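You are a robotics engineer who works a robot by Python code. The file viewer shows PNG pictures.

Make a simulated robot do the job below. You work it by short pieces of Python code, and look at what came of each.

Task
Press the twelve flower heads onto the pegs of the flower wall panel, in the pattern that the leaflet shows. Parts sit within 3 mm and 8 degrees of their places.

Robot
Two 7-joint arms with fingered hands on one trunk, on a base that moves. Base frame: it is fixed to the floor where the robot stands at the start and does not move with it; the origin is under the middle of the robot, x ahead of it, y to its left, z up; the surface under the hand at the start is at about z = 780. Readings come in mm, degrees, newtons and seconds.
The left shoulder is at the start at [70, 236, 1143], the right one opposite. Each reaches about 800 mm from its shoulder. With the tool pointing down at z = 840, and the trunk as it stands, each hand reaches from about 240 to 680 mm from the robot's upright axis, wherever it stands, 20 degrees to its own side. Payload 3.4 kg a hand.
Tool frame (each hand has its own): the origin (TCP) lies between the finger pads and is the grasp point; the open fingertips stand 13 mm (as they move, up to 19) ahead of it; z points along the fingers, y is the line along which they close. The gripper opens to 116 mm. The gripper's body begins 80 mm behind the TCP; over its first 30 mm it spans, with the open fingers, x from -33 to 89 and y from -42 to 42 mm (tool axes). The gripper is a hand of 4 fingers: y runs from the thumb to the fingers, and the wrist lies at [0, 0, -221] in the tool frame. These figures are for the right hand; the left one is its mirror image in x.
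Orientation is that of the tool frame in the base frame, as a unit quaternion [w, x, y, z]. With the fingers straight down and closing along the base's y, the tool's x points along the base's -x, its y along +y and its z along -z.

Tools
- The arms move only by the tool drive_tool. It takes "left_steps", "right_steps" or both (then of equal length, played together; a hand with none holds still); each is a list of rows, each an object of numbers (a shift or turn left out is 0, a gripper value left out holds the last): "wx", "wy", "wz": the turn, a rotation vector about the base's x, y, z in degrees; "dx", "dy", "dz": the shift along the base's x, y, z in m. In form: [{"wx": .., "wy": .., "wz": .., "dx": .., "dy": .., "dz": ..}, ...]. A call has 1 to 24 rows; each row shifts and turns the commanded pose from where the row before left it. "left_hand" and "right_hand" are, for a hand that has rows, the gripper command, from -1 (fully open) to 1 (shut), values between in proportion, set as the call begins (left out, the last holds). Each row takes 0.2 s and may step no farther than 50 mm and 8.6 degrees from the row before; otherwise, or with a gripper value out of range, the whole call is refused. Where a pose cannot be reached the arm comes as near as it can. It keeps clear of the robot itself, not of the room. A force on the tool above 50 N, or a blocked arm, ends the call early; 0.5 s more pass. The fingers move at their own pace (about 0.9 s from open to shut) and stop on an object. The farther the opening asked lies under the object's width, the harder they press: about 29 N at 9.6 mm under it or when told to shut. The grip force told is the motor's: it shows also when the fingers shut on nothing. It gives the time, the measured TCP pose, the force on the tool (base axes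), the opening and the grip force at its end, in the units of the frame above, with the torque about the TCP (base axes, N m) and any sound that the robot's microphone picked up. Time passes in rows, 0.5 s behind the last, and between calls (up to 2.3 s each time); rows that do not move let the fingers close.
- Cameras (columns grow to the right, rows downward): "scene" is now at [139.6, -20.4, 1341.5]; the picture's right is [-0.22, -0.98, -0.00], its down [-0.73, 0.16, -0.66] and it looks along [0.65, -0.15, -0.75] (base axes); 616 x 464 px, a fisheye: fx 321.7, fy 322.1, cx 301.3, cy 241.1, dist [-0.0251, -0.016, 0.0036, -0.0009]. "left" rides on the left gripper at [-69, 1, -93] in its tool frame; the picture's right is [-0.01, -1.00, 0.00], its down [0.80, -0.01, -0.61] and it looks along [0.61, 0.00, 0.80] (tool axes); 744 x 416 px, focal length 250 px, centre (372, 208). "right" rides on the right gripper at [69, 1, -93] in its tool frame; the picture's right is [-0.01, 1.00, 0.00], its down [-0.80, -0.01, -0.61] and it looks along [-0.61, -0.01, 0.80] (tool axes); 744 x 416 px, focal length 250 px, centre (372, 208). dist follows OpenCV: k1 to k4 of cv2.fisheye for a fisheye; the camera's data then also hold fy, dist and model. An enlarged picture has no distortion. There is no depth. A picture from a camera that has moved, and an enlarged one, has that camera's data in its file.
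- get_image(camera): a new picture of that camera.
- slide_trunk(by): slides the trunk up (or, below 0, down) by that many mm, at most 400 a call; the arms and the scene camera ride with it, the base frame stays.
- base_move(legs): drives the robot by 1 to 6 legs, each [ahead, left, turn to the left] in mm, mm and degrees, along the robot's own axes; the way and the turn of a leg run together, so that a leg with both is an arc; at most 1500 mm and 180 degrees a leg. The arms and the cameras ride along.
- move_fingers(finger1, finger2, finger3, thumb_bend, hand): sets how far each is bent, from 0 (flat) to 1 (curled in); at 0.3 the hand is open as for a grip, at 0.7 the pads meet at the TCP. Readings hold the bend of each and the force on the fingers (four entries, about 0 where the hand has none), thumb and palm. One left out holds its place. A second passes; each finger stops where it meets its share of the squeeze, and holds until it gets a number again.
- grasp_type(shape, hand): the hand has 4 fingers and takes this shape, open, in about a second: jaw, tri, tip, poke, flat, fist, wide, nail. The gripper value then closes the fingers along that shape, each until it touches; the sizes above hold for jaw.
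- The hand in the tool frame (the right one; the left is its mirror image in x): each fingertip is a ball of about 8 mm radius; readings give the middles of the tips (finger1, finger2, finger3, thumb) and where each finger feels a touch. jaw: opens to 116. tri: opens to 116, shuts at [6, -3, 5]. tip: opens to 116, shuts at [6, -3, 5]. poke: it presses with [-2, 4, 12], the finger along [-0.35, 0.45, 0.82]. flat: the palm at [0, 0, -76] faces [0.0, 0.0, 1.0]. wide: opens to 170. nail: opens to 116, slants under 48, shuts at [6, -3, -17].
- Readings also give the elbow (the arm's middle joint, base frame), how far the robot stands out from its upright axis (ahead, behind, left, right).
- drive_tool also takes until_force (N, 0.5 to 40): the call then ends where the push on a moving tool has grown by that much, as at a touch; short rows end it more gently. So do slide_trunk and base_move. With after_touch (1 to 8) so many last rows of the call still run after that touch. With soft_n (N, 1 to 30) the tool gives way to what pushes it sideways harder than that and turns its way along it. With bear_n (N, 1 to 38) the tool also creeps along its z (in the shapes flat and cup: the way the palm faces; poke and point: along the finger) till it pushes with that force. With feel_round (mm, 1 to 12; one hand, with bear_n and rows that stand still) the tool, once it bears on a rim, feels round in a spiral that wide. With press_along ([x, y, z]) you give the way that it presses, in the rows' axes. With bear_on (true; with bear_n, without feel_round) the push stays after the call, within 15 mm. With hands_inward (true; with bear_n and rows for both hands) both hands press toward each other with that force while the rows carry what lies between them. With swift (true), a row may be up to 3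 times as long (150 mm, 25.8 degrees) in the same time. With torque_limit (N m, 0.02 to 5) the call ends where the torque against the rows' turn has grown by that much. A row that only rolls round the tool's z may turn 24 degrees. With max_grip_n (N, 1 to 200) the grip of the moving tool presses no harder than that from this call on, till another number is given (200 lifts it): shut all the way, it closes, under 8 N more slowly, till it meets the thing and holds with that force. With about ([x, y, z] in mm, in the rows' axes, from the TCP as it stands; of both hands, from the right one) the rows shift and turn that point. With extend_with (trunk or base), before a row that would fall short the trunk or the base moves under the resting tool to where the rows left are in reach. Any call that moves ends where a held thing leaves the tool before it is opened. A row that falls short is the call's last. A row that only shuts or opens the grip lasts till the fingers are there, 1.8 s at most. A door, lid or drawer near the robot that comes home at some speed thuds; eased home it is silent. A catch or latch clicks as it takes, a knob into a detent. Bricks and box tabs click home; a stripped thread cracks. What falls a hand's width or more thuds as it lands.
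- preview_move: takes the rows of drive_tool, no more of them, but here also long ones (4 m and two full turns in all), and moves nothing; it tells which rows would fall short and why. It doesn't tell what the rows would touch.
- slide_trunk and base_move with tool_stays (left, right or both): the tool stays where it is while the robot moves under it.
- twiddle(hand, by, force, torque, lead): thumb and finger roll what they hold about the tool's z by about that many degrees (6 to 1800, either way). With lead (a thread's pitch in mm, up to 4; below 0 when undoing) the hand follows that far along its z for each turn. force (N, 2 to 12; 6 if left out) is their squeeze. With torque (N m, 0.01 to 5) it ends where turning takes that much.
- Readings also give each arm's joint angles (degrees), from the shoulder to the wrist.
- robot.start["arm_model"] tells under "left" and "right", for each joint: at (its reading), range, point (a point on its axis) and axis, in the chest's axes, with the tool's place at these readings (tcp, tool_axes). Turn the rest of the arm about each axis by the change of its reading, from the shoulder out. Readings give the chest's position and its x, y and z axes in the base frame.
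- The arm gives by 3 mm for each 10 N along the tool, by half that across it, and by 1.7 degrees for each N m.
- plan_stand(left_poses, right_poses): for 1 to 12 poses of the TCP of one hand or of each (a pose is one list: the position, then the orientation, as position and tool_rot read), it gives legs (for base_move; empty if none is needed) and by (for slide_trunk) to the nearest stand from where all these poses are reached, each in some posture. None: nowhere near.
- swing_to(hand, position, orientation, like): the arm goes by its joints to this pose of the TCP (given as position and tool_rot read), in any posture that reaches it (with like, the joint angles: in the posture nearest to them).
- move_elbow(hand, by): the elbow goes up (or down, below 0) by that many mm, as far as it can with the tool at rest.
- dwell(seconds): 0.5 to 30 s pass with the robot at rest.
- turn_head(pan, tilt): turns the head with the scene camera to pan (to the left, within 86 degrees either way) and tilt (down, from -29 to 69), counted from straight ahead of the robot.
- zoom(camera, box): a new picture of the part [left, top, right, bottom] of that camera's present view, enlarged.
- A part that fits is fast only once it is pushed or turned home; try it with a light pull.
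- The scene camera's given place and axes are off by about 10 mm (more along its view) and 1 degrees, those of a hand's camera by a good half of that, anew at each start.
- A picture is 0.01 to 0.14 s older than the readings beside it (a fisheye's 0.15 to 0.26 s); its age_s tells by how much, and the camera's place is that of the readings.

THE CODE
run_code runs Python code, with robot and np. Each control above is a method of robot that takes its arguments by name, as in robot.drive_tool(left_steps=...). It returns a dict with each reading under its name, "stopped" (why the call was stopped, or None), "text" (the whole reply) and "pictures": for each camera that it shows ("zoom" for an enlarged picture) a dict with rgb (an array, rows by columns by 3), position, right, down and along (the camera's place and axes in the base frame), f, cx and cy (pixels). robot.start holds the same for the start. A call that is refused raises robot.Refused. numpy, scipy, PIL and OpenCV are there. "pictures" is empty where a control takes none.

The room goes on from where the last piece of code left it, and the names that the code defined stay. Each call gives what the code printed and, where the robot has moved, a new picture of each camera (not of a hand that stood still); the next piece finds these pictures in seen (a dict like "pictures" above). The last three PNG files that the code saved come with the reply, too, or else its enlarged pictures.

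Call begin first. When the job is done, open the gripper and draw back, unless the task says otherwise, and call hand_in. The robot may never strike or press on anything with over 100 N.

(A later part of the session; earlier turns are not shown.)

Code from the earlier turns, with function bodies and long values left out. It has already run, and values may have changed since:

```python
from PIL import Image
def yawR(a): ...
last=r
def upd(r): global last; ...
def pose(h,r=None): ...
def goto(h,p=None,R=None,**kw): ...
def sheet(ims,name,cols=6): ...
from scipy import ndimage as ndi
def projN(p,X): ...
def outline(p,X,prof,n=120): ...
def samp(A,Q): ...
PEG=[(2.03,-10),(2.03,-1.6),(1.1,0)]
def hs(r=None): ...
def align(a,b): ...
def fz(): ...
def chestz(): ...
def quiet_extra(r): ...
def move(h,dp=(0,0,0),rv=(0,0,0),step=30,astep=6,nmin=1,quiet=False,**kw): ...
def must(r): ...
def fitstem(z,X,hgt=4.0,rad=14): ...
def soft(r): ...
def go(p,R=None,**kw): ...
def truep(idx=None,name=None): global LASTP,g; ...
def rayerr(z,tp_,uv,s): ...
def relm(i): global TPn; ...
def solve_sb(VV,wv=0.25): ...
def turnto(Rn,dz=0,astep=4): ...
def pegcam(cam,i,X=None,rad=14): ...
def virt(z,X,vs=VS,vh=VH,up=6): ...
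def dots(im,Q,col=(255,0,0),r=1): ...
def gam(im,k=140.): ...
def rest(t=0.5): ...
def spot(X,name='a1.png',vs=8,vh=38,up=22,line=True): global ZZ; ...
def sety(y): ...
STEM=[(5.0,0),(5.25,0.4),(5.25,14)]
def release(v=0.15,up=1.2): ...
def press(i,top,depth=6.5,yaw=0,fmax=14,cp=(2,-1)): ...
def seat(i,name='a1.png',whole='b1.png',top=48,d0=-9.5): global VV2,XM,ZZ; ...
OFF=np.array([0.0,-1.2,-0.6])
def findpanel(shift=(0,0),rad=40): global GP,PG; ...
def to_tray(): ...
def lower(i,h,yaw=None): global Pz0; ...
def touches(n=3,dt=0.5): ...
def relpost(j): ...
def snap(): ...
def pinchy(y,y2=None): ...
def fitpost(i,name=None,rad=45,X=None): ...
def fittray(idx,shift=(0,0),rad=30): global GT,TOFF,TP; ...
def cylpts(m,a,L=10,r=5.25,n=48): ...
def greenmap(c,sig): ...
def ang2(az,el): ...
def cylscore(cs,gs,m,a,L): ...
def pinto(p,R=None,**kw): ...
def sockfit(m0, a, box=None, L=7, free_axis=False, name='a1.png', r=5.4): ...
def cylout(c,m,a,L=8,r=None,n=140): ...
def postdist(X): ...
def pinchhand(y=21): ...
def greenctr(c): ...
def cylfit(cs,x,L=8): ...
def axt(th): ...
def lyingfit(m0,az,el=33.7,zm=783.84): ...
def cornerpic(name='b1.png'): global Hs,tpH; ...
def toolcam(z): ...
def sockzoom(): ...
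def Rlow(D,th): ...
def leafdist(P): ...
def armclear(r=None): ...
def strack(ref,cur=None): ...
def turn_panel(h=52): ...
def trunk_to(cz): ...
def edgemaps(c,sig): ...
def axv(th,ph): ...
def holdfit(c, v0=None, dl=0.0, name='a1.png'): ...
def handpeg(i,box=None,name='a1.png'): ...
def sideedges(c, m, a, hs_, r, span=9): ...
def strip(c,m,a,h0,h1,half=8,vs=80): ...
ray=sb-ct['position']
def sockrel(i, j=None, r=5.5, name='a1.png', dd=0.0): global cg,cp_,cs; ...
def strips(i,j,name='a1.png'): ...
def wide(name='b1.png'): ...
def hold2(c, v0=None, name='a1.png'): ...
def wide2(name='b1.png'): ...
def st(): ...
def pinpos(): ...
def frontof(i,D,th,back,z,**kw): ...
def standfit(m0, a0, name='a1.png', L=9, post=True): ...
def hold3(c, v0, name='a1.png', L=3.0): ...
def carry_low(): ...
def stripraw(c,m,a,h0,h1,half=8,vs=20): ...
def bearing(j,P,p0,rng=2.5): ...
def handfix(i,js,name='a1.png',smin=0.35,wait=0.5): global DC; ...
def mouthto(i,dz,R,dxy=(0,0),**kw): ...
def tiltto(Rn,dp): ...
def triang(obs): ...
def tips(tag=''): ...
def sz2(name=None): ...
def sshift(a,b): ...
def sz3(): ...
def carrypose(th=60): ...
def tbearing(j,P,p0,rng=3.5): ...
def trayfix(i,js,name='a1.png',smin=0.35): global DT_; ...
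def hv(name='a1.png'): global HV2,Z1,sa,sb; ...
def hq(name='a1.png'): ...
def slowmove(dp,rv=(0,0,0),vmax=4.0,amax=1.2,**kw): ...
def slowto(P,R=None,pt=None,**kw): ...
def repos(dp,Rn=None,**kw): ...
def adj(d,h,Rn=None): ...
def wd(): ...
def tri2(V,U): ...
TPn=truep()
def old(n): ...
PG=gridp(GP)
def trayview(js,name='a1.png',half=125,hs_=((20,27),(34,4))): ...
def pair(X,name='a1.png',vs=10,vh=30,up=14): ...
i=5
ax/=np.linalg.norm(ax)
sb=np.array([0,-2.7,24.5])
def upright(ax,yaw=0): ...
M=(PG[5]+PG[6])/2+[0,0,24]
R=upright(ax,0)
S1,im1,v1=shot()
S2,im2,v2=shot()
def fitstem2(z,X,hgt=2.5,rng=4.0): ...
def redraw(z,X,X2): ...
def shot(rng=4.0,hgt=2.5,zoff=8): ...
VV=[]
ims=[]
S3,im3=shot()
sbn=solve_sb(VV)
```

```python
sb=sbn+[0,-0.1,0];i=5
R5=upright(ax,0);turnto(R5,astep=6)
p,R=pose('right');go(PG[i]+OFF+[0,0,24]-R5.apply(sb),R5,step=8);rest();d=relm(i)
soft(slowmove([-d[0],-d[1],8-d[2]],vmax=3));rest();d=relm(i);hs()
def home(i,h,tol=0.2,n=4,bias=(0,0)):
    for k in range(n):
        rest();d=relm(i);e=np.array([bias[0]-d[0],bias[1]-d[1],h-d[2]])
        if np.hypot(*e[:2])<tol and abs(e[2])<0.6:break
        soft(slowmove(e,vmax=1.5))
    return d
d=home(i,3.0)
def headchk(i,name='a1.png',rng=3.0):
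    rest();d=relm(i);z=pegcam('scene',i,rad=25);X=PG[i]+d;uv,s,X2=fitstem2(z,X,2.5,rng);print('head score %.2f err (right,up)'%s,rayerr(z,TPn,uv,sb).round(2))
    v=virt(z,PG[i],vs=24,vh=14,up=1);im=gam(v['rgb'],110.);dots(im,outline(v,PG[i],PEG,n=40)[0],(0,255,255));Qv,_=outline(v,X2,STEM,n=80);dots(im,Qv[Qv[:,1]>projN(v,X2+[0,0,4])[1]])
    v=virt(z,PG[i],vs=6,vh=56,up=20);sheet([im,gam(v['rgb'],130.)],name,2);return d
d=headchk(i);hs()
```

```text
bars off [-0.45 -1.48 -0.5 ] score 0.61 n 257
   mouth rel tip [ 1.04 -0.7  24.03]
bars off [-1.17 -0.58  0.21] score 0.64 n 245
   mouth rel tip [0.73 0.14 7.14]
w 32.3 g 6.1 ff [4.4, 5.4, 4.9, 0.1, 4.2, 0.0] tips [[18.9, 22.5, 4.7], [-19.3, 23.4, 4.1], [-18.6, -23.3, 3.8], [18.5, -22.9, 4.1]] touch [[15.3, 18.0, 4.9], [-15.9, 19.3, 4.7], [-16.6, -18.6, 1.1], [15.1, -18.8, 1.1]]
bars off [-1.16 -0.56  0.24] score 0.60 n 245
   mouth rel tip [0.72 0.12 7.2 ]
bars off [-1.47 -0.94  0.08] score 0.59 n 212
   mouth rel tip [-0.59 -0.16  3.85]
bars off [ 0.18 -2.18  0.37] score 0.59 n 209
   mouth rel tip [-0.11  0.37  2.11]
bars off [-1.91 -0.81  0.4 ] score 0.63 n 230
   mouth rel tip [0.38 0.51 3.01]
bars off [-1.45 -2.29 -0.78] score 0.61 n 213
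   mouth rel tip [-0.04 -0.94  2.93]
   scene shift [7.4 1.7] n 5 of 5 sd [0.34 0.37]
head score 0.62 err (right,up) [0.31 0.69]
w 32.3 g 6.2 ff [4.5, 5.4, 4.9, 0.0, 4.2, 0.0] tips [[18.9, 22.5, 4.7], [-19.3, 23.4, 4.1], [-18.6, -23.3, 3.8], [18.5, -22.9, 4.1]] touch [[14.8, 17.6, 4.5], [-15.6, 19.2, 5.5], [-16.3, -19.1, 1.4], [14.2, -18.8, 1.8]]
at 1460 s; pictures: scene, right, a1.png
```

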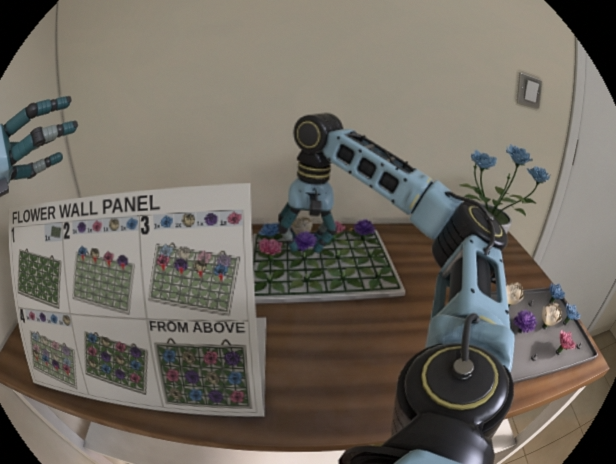

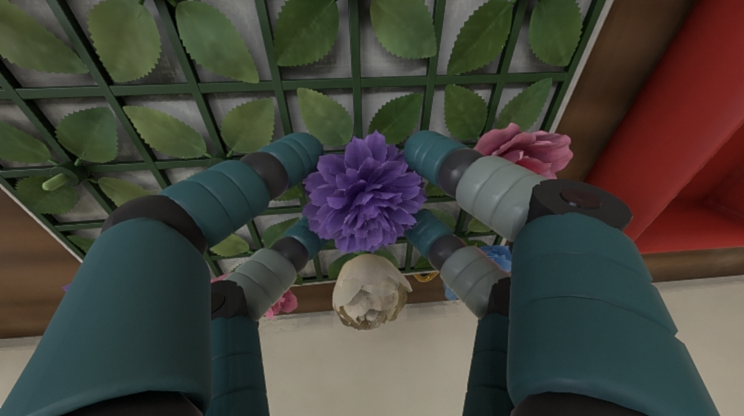

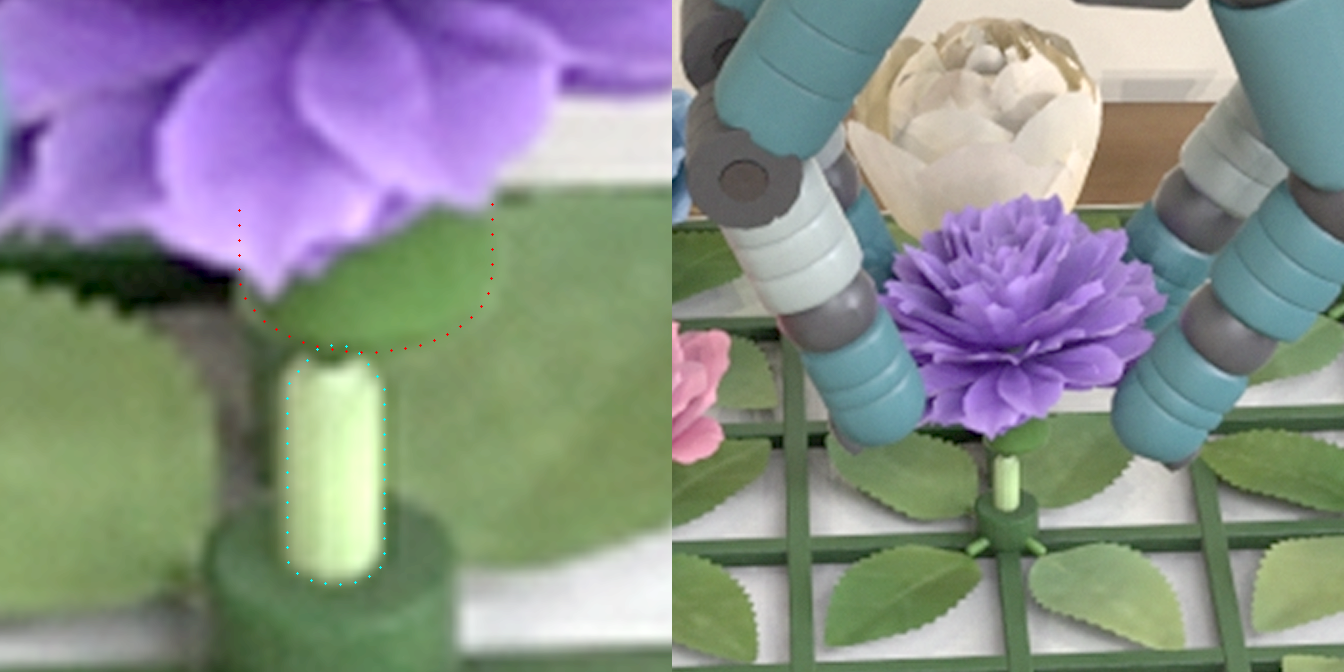

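```python
def home(i,h,tol=0.4,n=8,bias=(0,0),gain=0.8):
    for k in range(n):
        rest();d=relm(i);e=np.array([bias[0]-d[0],bias[1]-d[1],h-d[2]])
        if np.hypot(*e[:2])<tol and abs(e[2])<1.2:return d
        soft(slowmove(e*gain,vmax=1.5))
    print('not converged');return relm(i)
d=home(i,2.8,bias=(0,0.3))
d=headchk(i);hs()
```

```text
bars off [-1.38 -2.25 -0.82] score 0.63 n 213
   mouth rel tip [-0.11 -0.87  2.97]
bars off [-0.37 -2.02 -0.98] score 0.60 n 211
   mouth rel tip [0.31 0.48 3.02]
bars off [-0.39 -2.05 -0.98] score 0.62 n 211
   mouth rel tip [0.33 0.39 3.02]
   scene shift [7.5 1.8] n 5 of 5 sd [0.25 0.45]
head score 0.64 err (right,up) [0.19 0.56]
w 32.3 g 6.0 ff [4.5, 5.5, 4.9, 0.0, 4.0, 0.1] tips [[18.9, 22.5, 4.7], [-19.3, 23.4, 4.1], [-18.6, -23.3, 3.8], [18.5, -22.9, 4.1]] touch [[14.9, 18.6, 5.0], [-16.0, 19.1, 4.7], [-16.3, -18.7, 1.1], [14.3, -20.4, 2.5]]
at 1462 s; pictures: scene, a1.png
```

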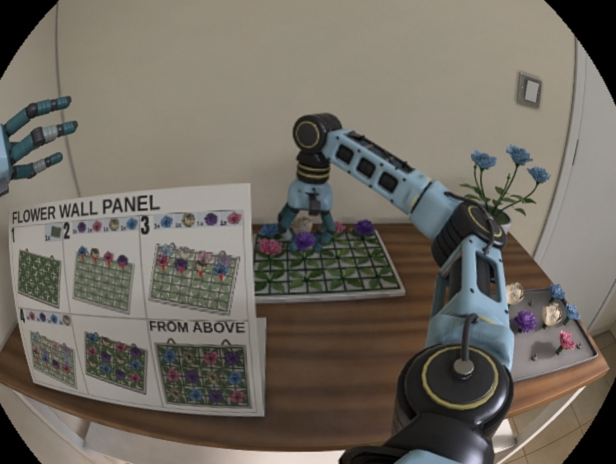

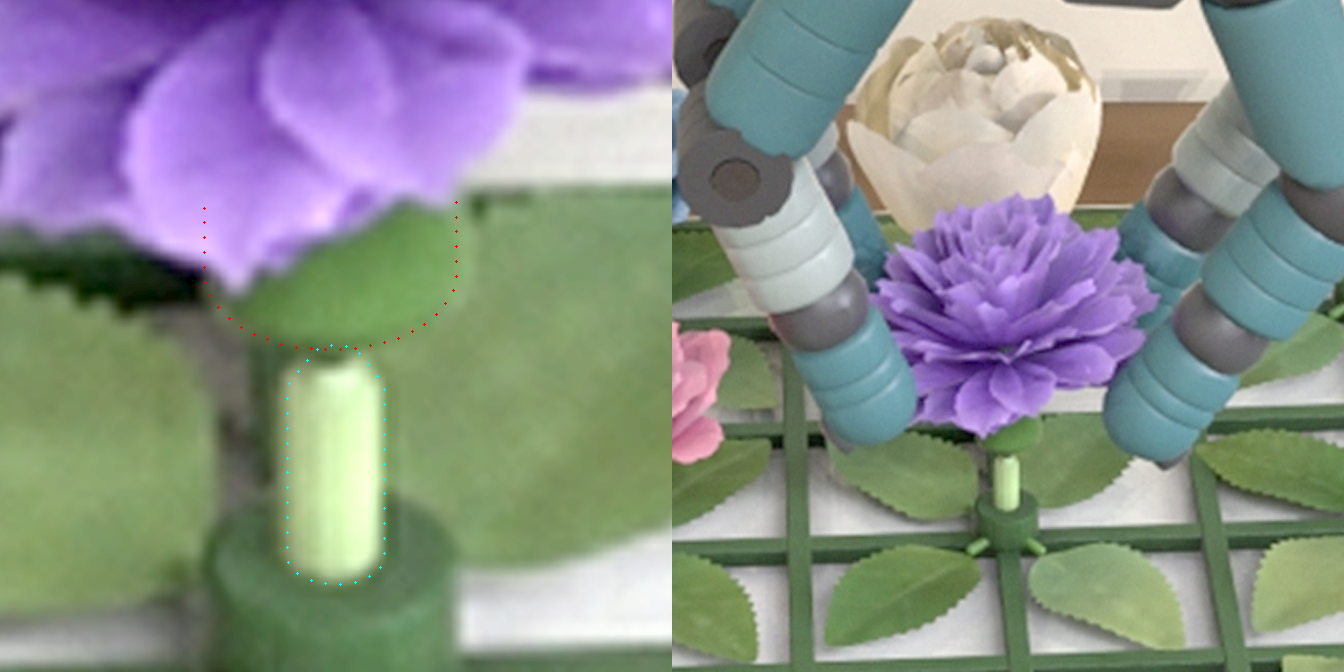

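```python
Pa=fz()
for dz in (-3,-3):
    r=upd(robot.slide_trunk(by=dz,until_force=2.5));print(r['stopped'],r['right_force'],chestz());rest();d=relm(i);hs();print(last['right_mean force'])
    if r['stopped']:break
d=headchk(i);Pb=fz();sheet([gam(Pa['rgb'],120.),gam(Pb['rgb'],120.)],'b1.png',2)
```

```text
None [0.2, -0.6, 0.2] 946.6
bars off [-0.79 -1.8  -0.28] score 0.62 n 202
   mouth rel tip [-0.03  0.63 -0.22]
w 32.3 g 5.9 ff [4.4, 5.4, 4.9, 0.0, 4.2, 0.0] tips [[18.9, 22.5, 4.7], [-19.3, 23.4, 4.1], [-18.6, -23.3, 3.8], [18.5, -22.9, 4.1]] touch [[15.4, 17.4, 5.0], [-16.4, 18.2, 4.5], [-16.0, -19.3, 0.6], [15.1, -19.7, 1.8]]
[0.1, 0.08, -0.54]
None [-0.5, 0.2, 2.1] 943.0
bars off [-0.86 -2.68  0.33] score 0.62 n 198
   mouth rel tip [ 0.3   0.88 -2.96]
w 32.3 g 5.6 ff [4.7, 5.6, 4.8, 0.0, 4.0, 0.0] tips [[18.9, 22.5, 4.7], [-19.3, 23.4, 4.1], [-18.6, -23.3, 3.8], [18.5, -22.9, 4.1]] touch [[15.7, 18.0, 5.1], [-15.7, 19.5, 4.6], [-16.3, -19.4, 1.4], [14.8, -19.8, 2.2]]
[-0.13, -0.46, 1.24]
bars off [-0.8  -2.7   0.33] score 0.59 n 198
   mouth rel tip [ 0.24  0.9  -2.96]
   scene shift [7.7 1. ] n 4 of 4 sd [0.55 0.1 ]
head score 0.69 err (right,up) [0.31 0.75]
at 1466 s; pictures: scene, right, left, a1.png, b1.png
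```

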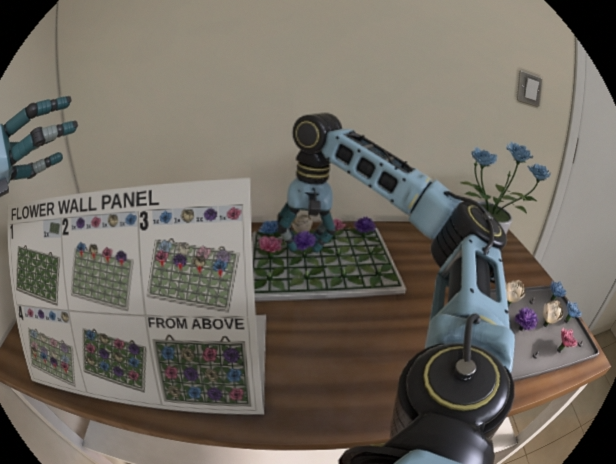

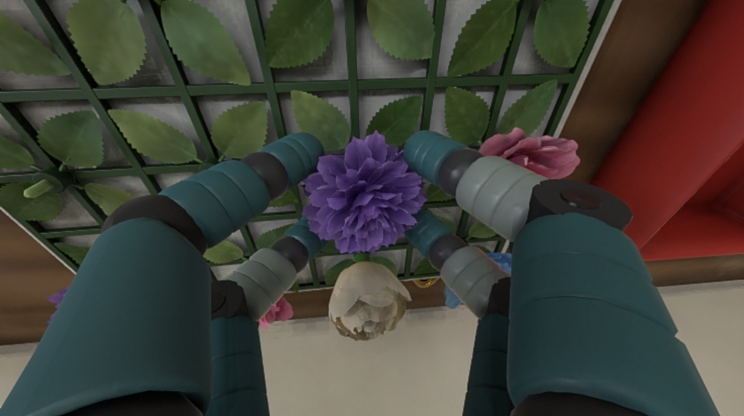

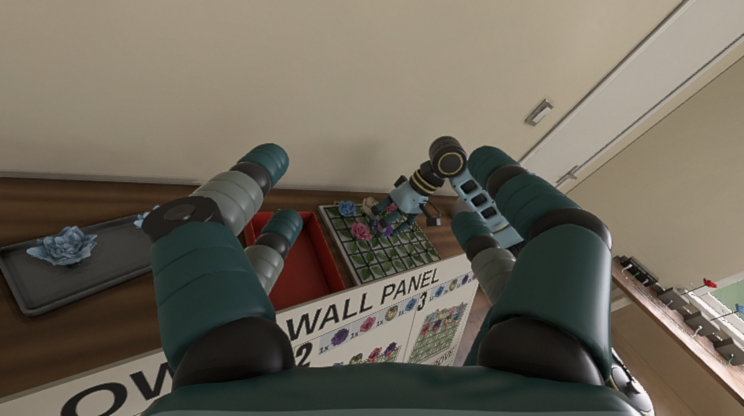

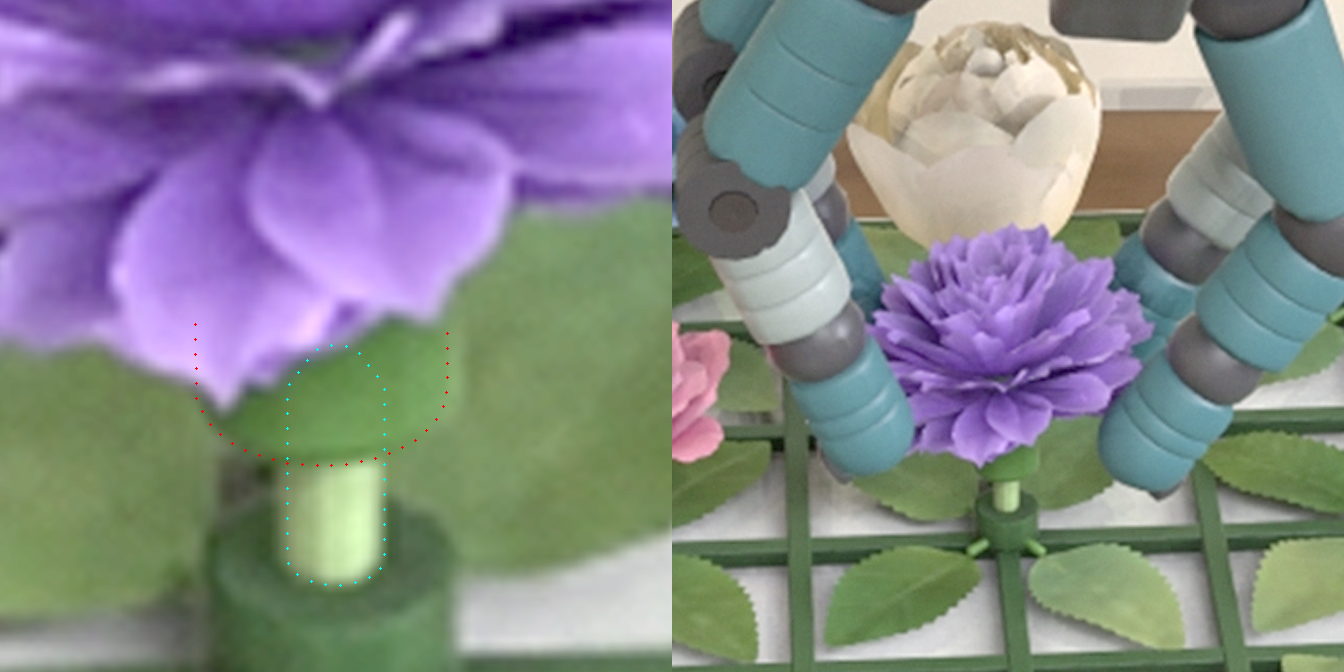

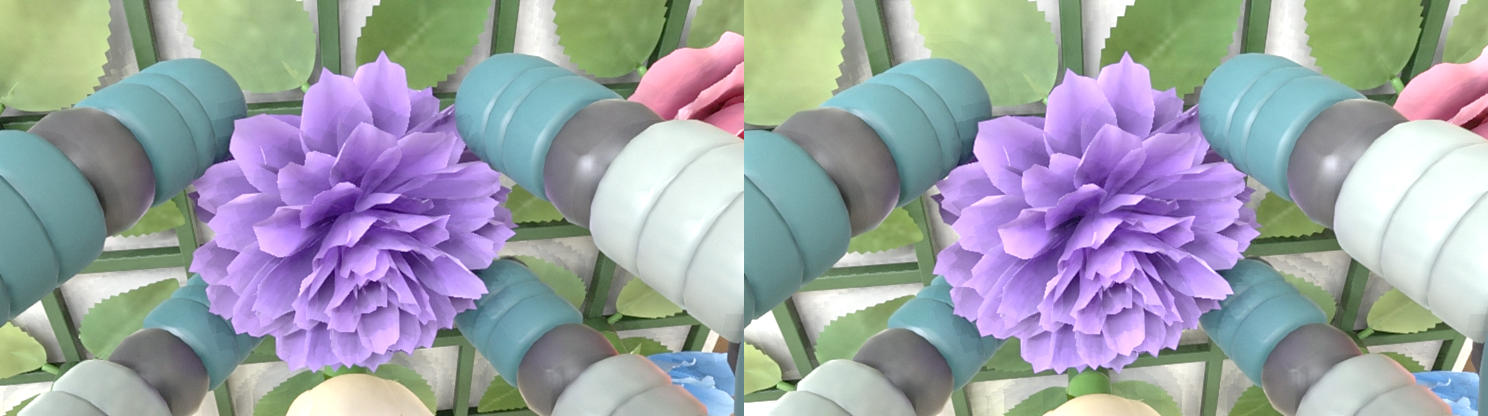

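```python
for dz in (-2,-2):
    r=upd(robot.slide_trunk(by=dz,until_force=4));print(r['stopped'],r['right_force'],chestz(),quiet_extra(r));rest();d=relm(i);hs();print(last['right_mean force'])
    if r['stopped'] or last['right_mean force'][2]>5:break
d=headchk(i);Pc=fz();sheet([gam(Pb['rgb'],120.),gam(Pc['rgb'],120.)],'b1.png',2)
```

```text
None [0.6, 0.5, 3.0] 943.0 []
bars off [-0.47 -1.79  0.42] score 0.62 n 212
   mouth rel tip [ 0.03  1.27 -4.4 ]
w 32.1 g 5.9 ff [4.9, 6.1, 4.6, 0.0, 3.5, 0.0] tips [[18.9, 22.5, 4.7], [-19.3, 23.4, 4.1], [-20.0, -22.3, 4.1], [18.5, -22.9, 4.1]] touch [[14.9, 18.4, 4.5], [-15.8, 18.7, 3.8], [-16.1, -18.0, 1.9], [14.4, -18.5, 0.8]]
[0.47, 1.24, 2.63]
None [0.0, 3.7, 3.7] 939.5 []
bars off [-0.82 -2.77 -0.22] score 0.58 n 185
   mouth rel tip [ 0.11  1.37 -6.13]
w 32.0 g 6.1 ff [5.3, 6.5, 4.2, 0.0, 3.1, 0.0] tips [[18.9, 22.5, 4.7], [-19.3, 23.4, 4.1], [-20.0, -22.3, 4.1], [18.6, -21.9, 4.7]] touch [[14.5, 17.4, 3.8], [-16.0, 18.8, 3.8], [-16.5, -17.2, 1.7], [14.1, -20.1, -0.3]]
[0.61, 2.92, 3.54]
bars off [-0.81 -2.73 -0.24] score 0.60 n 185
   mouth rel tip [ 0.1   1.35 -6.11]
   scene shift [7.9 0.7] n 4 of 4 sd [0.43 0.14]
head score 0.66 err (right,up) [0.62 1.69]
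at 1469 s; pictures: scene, right, left, a1.png, b1.png
```

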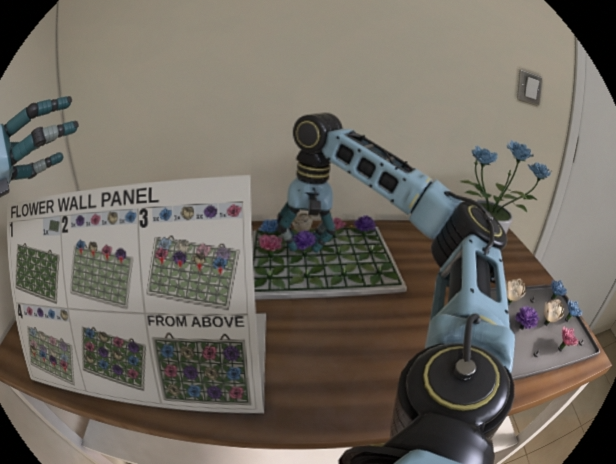

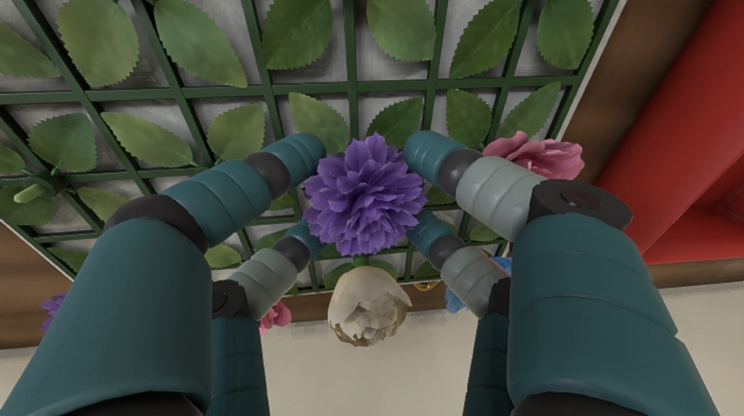

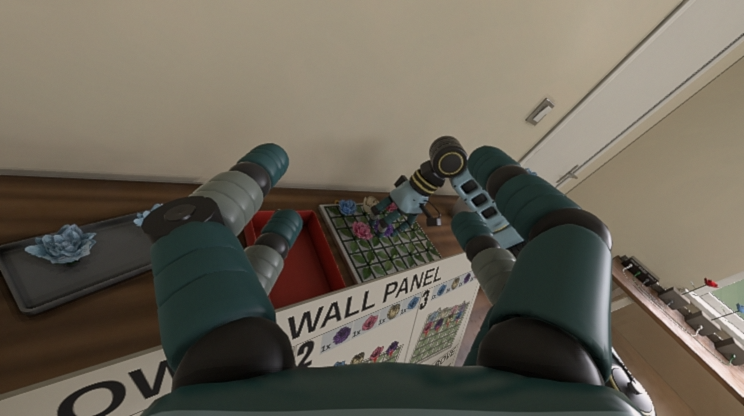

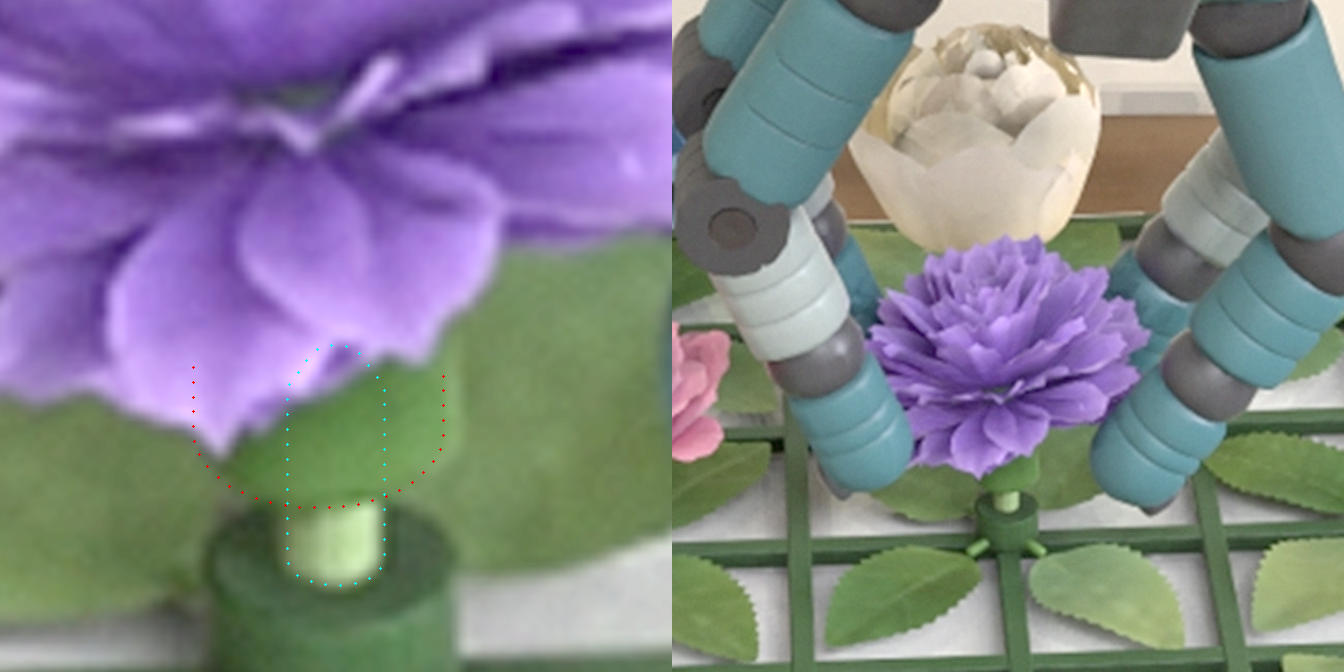

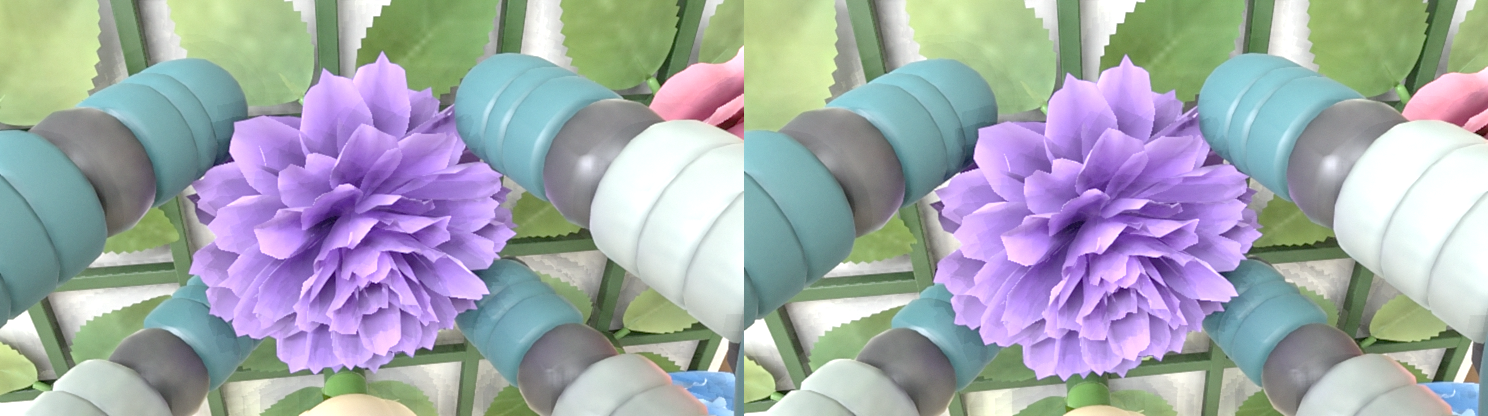

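```python
r=upd(robot.slide_trunk(by=1.5));print(r['right_force'])
r=upd(robot.drive_tool(right_steps=[{}],right_hand=0.27,max_grip_n=10));hs();print(r['right_force'],quiet_extra(r))
rest();Pd=fz()
for k in range(2):
    r=upd(robot.slide_trunk(by=8));hs();print(r['right_force'])
Pe=fz();sheet([gam(Pd['rgb'],120.),gam(Pe['rgb'],120.)],'b1.png',2)
r=upd(robot.slide_trunk(by=35));rest()
spot(PG[5],'a1.png')
```

```text
[-1.0, 1.6, 0.7]
w 42.1 g 0.1 ff [0.1, 0.0, 0.1, 0.0, 0.0, 0.0] tips [[19.3, 28.1, 4.1], [-19.5, 28.8, 4.3], [-18.9, -29.5, 3.8], [19.1, -27.3, 4.3]] touch None
[0.7, -0.1, -0.5] []
w 43.4 g 0.1 ff [0.1, 0.0, 0.2, 0.0, 0.0, 0.1] tips [[19.3, 28.2, 4.0], [-19.5, 28.8, 4.3], [-18.9, -29.5, 3.8], [19.7, -28.9, 4.4]] touch None
[0.5, 0.0, -0.2]
w 43.4 g 0.1 ff [0.0, 0.0, 0.0, 0.0, 0.0, 0.0] tips [[19.3, 28.2, 4.0], [-19.5, 28.8, 4.3], [-18.9, -29.5, 3.8], [19.7, -28.9, 4.4]] touch None
[-0.5, 0.7, -1.1]
at 1474 s; pictures: scene, right, left, b1.png, a1.png
```

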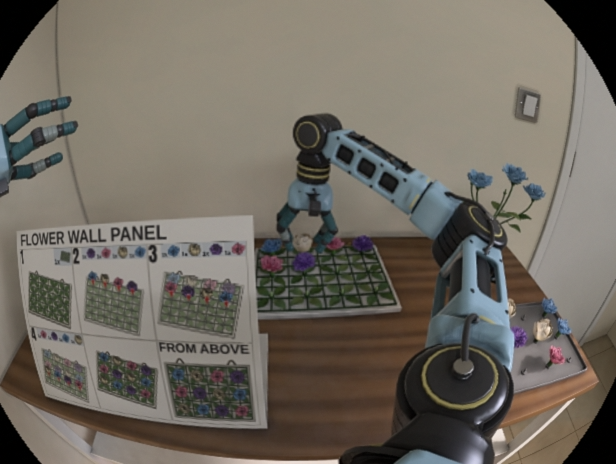

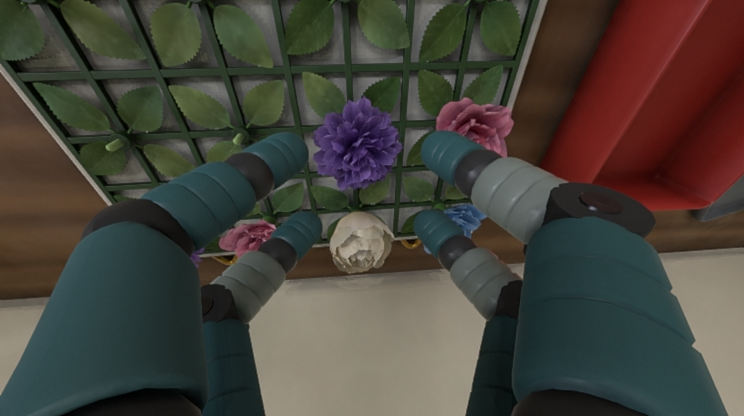

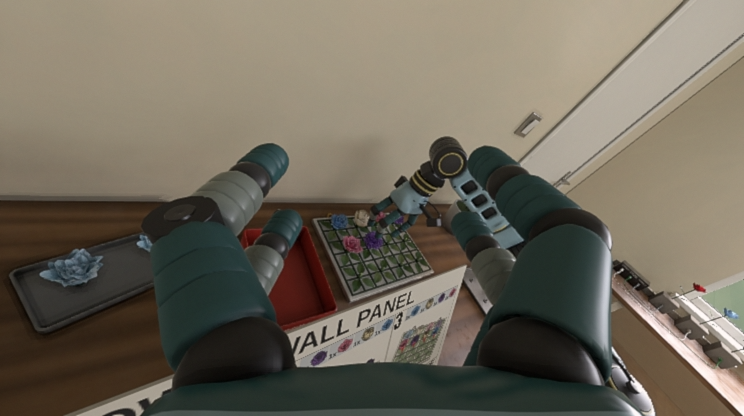

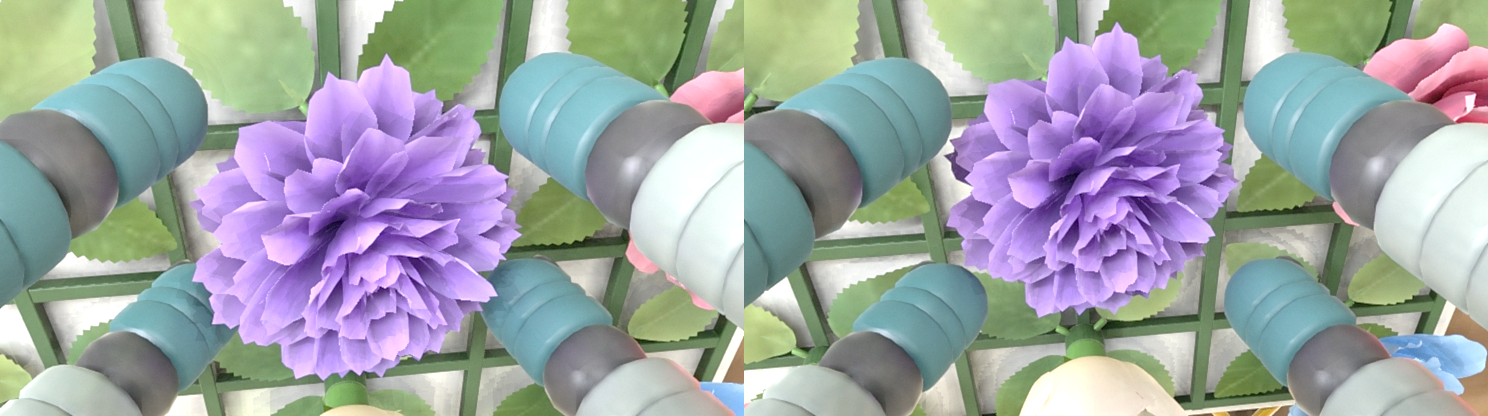

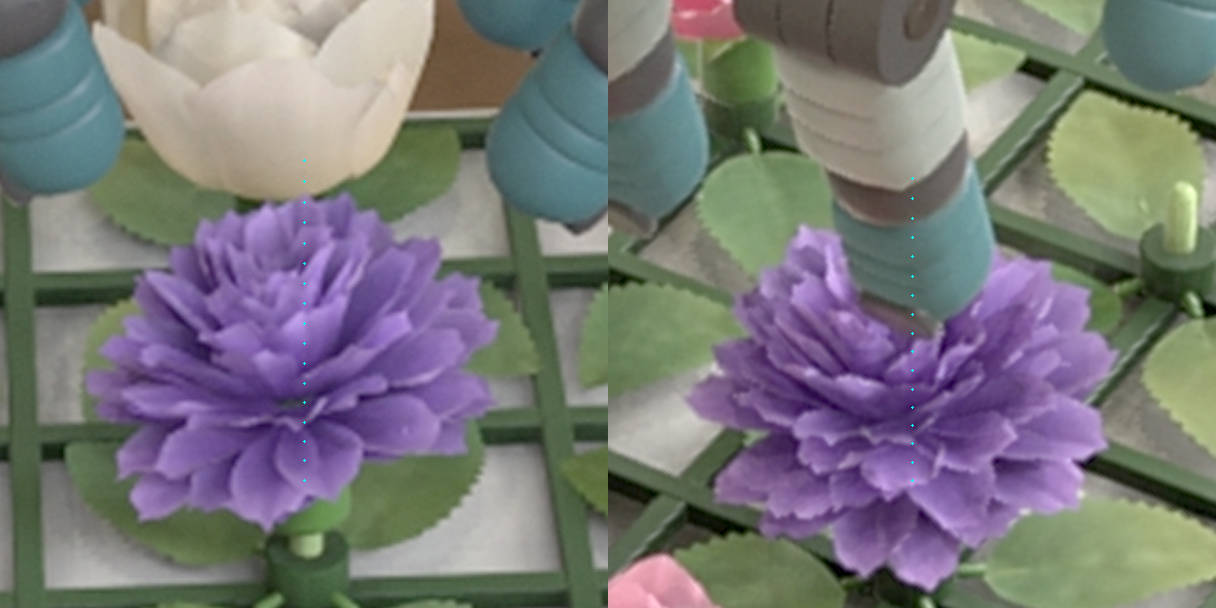

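```python
def press2(i,top,depth=4.5,lean=(0,0),yaw=0,fmax=13):
    R=yawR(yaw);zc=PG[i][2]-depth+top+14;p,_=pose('right')
    if p[2]<zc+18: must(goto('right',[p[0],p[1],zc+20],step=8,quiet=True,until_force=3))
    upd(robot.grasp_type(shape='poke',hand='right'))
    t=PG[i]+OFF-R.apply([1.5,-0.6,0])+[lean[0],lean[1],0]
    must(goto('right',[t[0],t[1],zc+14],R,step=12,quiet=True));rest()
    try:
        tp=truep();e=(PG[i]-R.apply([1.5,-0.6,0])+[lean[0],lean[1],0]-tp[0]);print('correction',e.round(2))
        if np.hypot(*e[:2])>4:e[:2]=0
    except RuntimeError as x: print(x);e=np.array([0,0,-pose('right')[0][2]+PG[i][2]])
    must(move('right',[e[0],e[1],e[2]+zc-PG[i][2]+5],step=3,quiet=True,until_force=2))
    for k in range(16):
        if max(last['right_finger forces'])>0.5:break
        move('right',(0,0,-0.9),step=0.9,quiet=True)
    print('touch z - expected %.1f'%(pose('right')[0][2]-zc));hs()
    if np.hypot(*lean)>0.5:
        slowmove([-lean[0],-lean[1],-0.3],vmax=1.0);hs()
def press3(fmax=13):
    z0=pose('right')[0][2]
    for k in range(3):
        r=move('right',(0,0,-11),step=0.9,until_force=fmax-max(0,last['right_force'][2]));hs();print('sank',z0-pose('right')[0][2])
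        if 'snap' in r['text'] or last['right_force'][2]>fmax-4:break
    return r
press2(5,37,4.5,lean=(0,2.5));rest();spot(PG[5],'a1.png',vs=6,vh=50,up=30)
```

```text
bars off [-0.94 -2.67 -0.53] score 0.54 n 325
correction [ -0.44  -0.02 -60.74]
touch z - expected 4.1
w 0.0 g 0.1 ff [0.0, 0.1, 0.0, 0.0, 1.7, 0.0] tips [[19.9, 12.7, -21.2], [-19.4, 12.6, -21.5], [-19.1, -12.0, -20.8], [1.6, -0.2, 5.6]] touch [None, None, None, [2.5, -2.0, 16.1]]
w 0.0 g 0.0 ff [0.0, 0.0, 0.0, 0.1, 0.8, 0.1] tips [[19.9, 12.7, -21.2], [-19.4, 12.6, -21.5], [-19.1, -12.0, -20.8], [1.2, 1.2, 6.2]] touch [None, None, None, [1.3, -2.3, 16.6]]
at 1481 s; pictures: scene, right, a1.png
```

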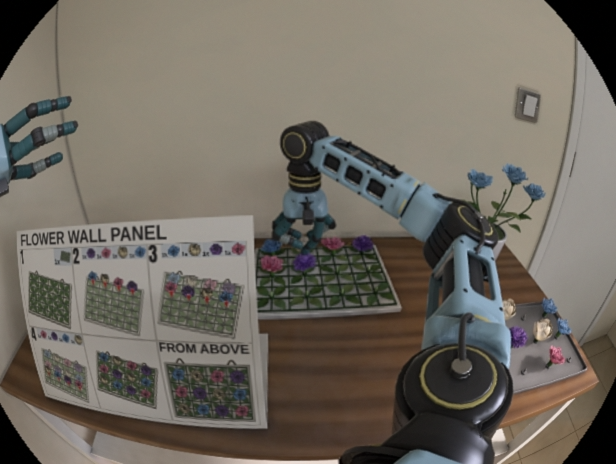

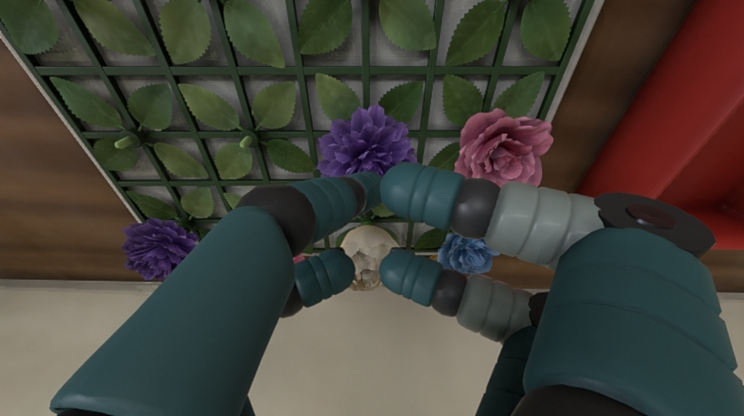

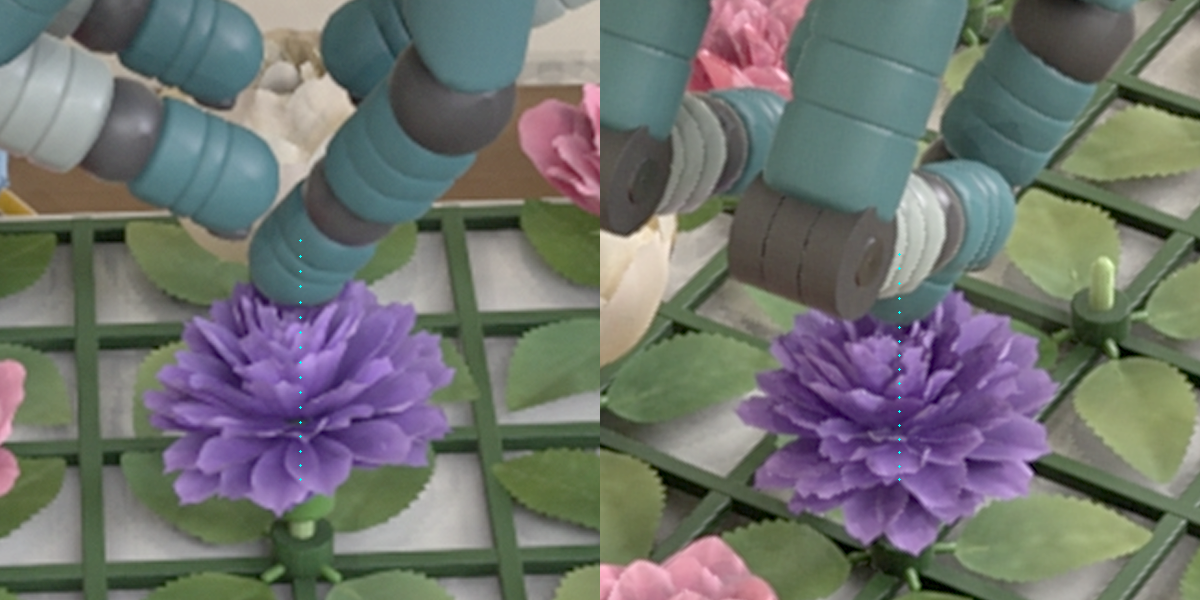

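```python
r=press3();rest();spot(PG[5],'a1.png',vs=6,vh=50,up=30)
```

```text
['heard: snap']
right pos [772.6 151.7 857.4] rot [ 0.11 -0.11  0.34] F [-1.0, -1.7, 9.4] w 0.0 g 0.1 stop None
w 0.0 g 0.1 ff [0.0, 0.0, 0.1, 0.0, 9.8, 0.1] tips [[19.9, 12.7, -21.2], [-19.4, 12.6, -21.5], [-19.1, -12.0, -20.8], [0.9, 0.6, 6.3]] touch [None, None, None, [2.9, -2.3, 16.4]]
sank 5.399999999999977
at 1484 s; pictures: scene, right, a1.png
```

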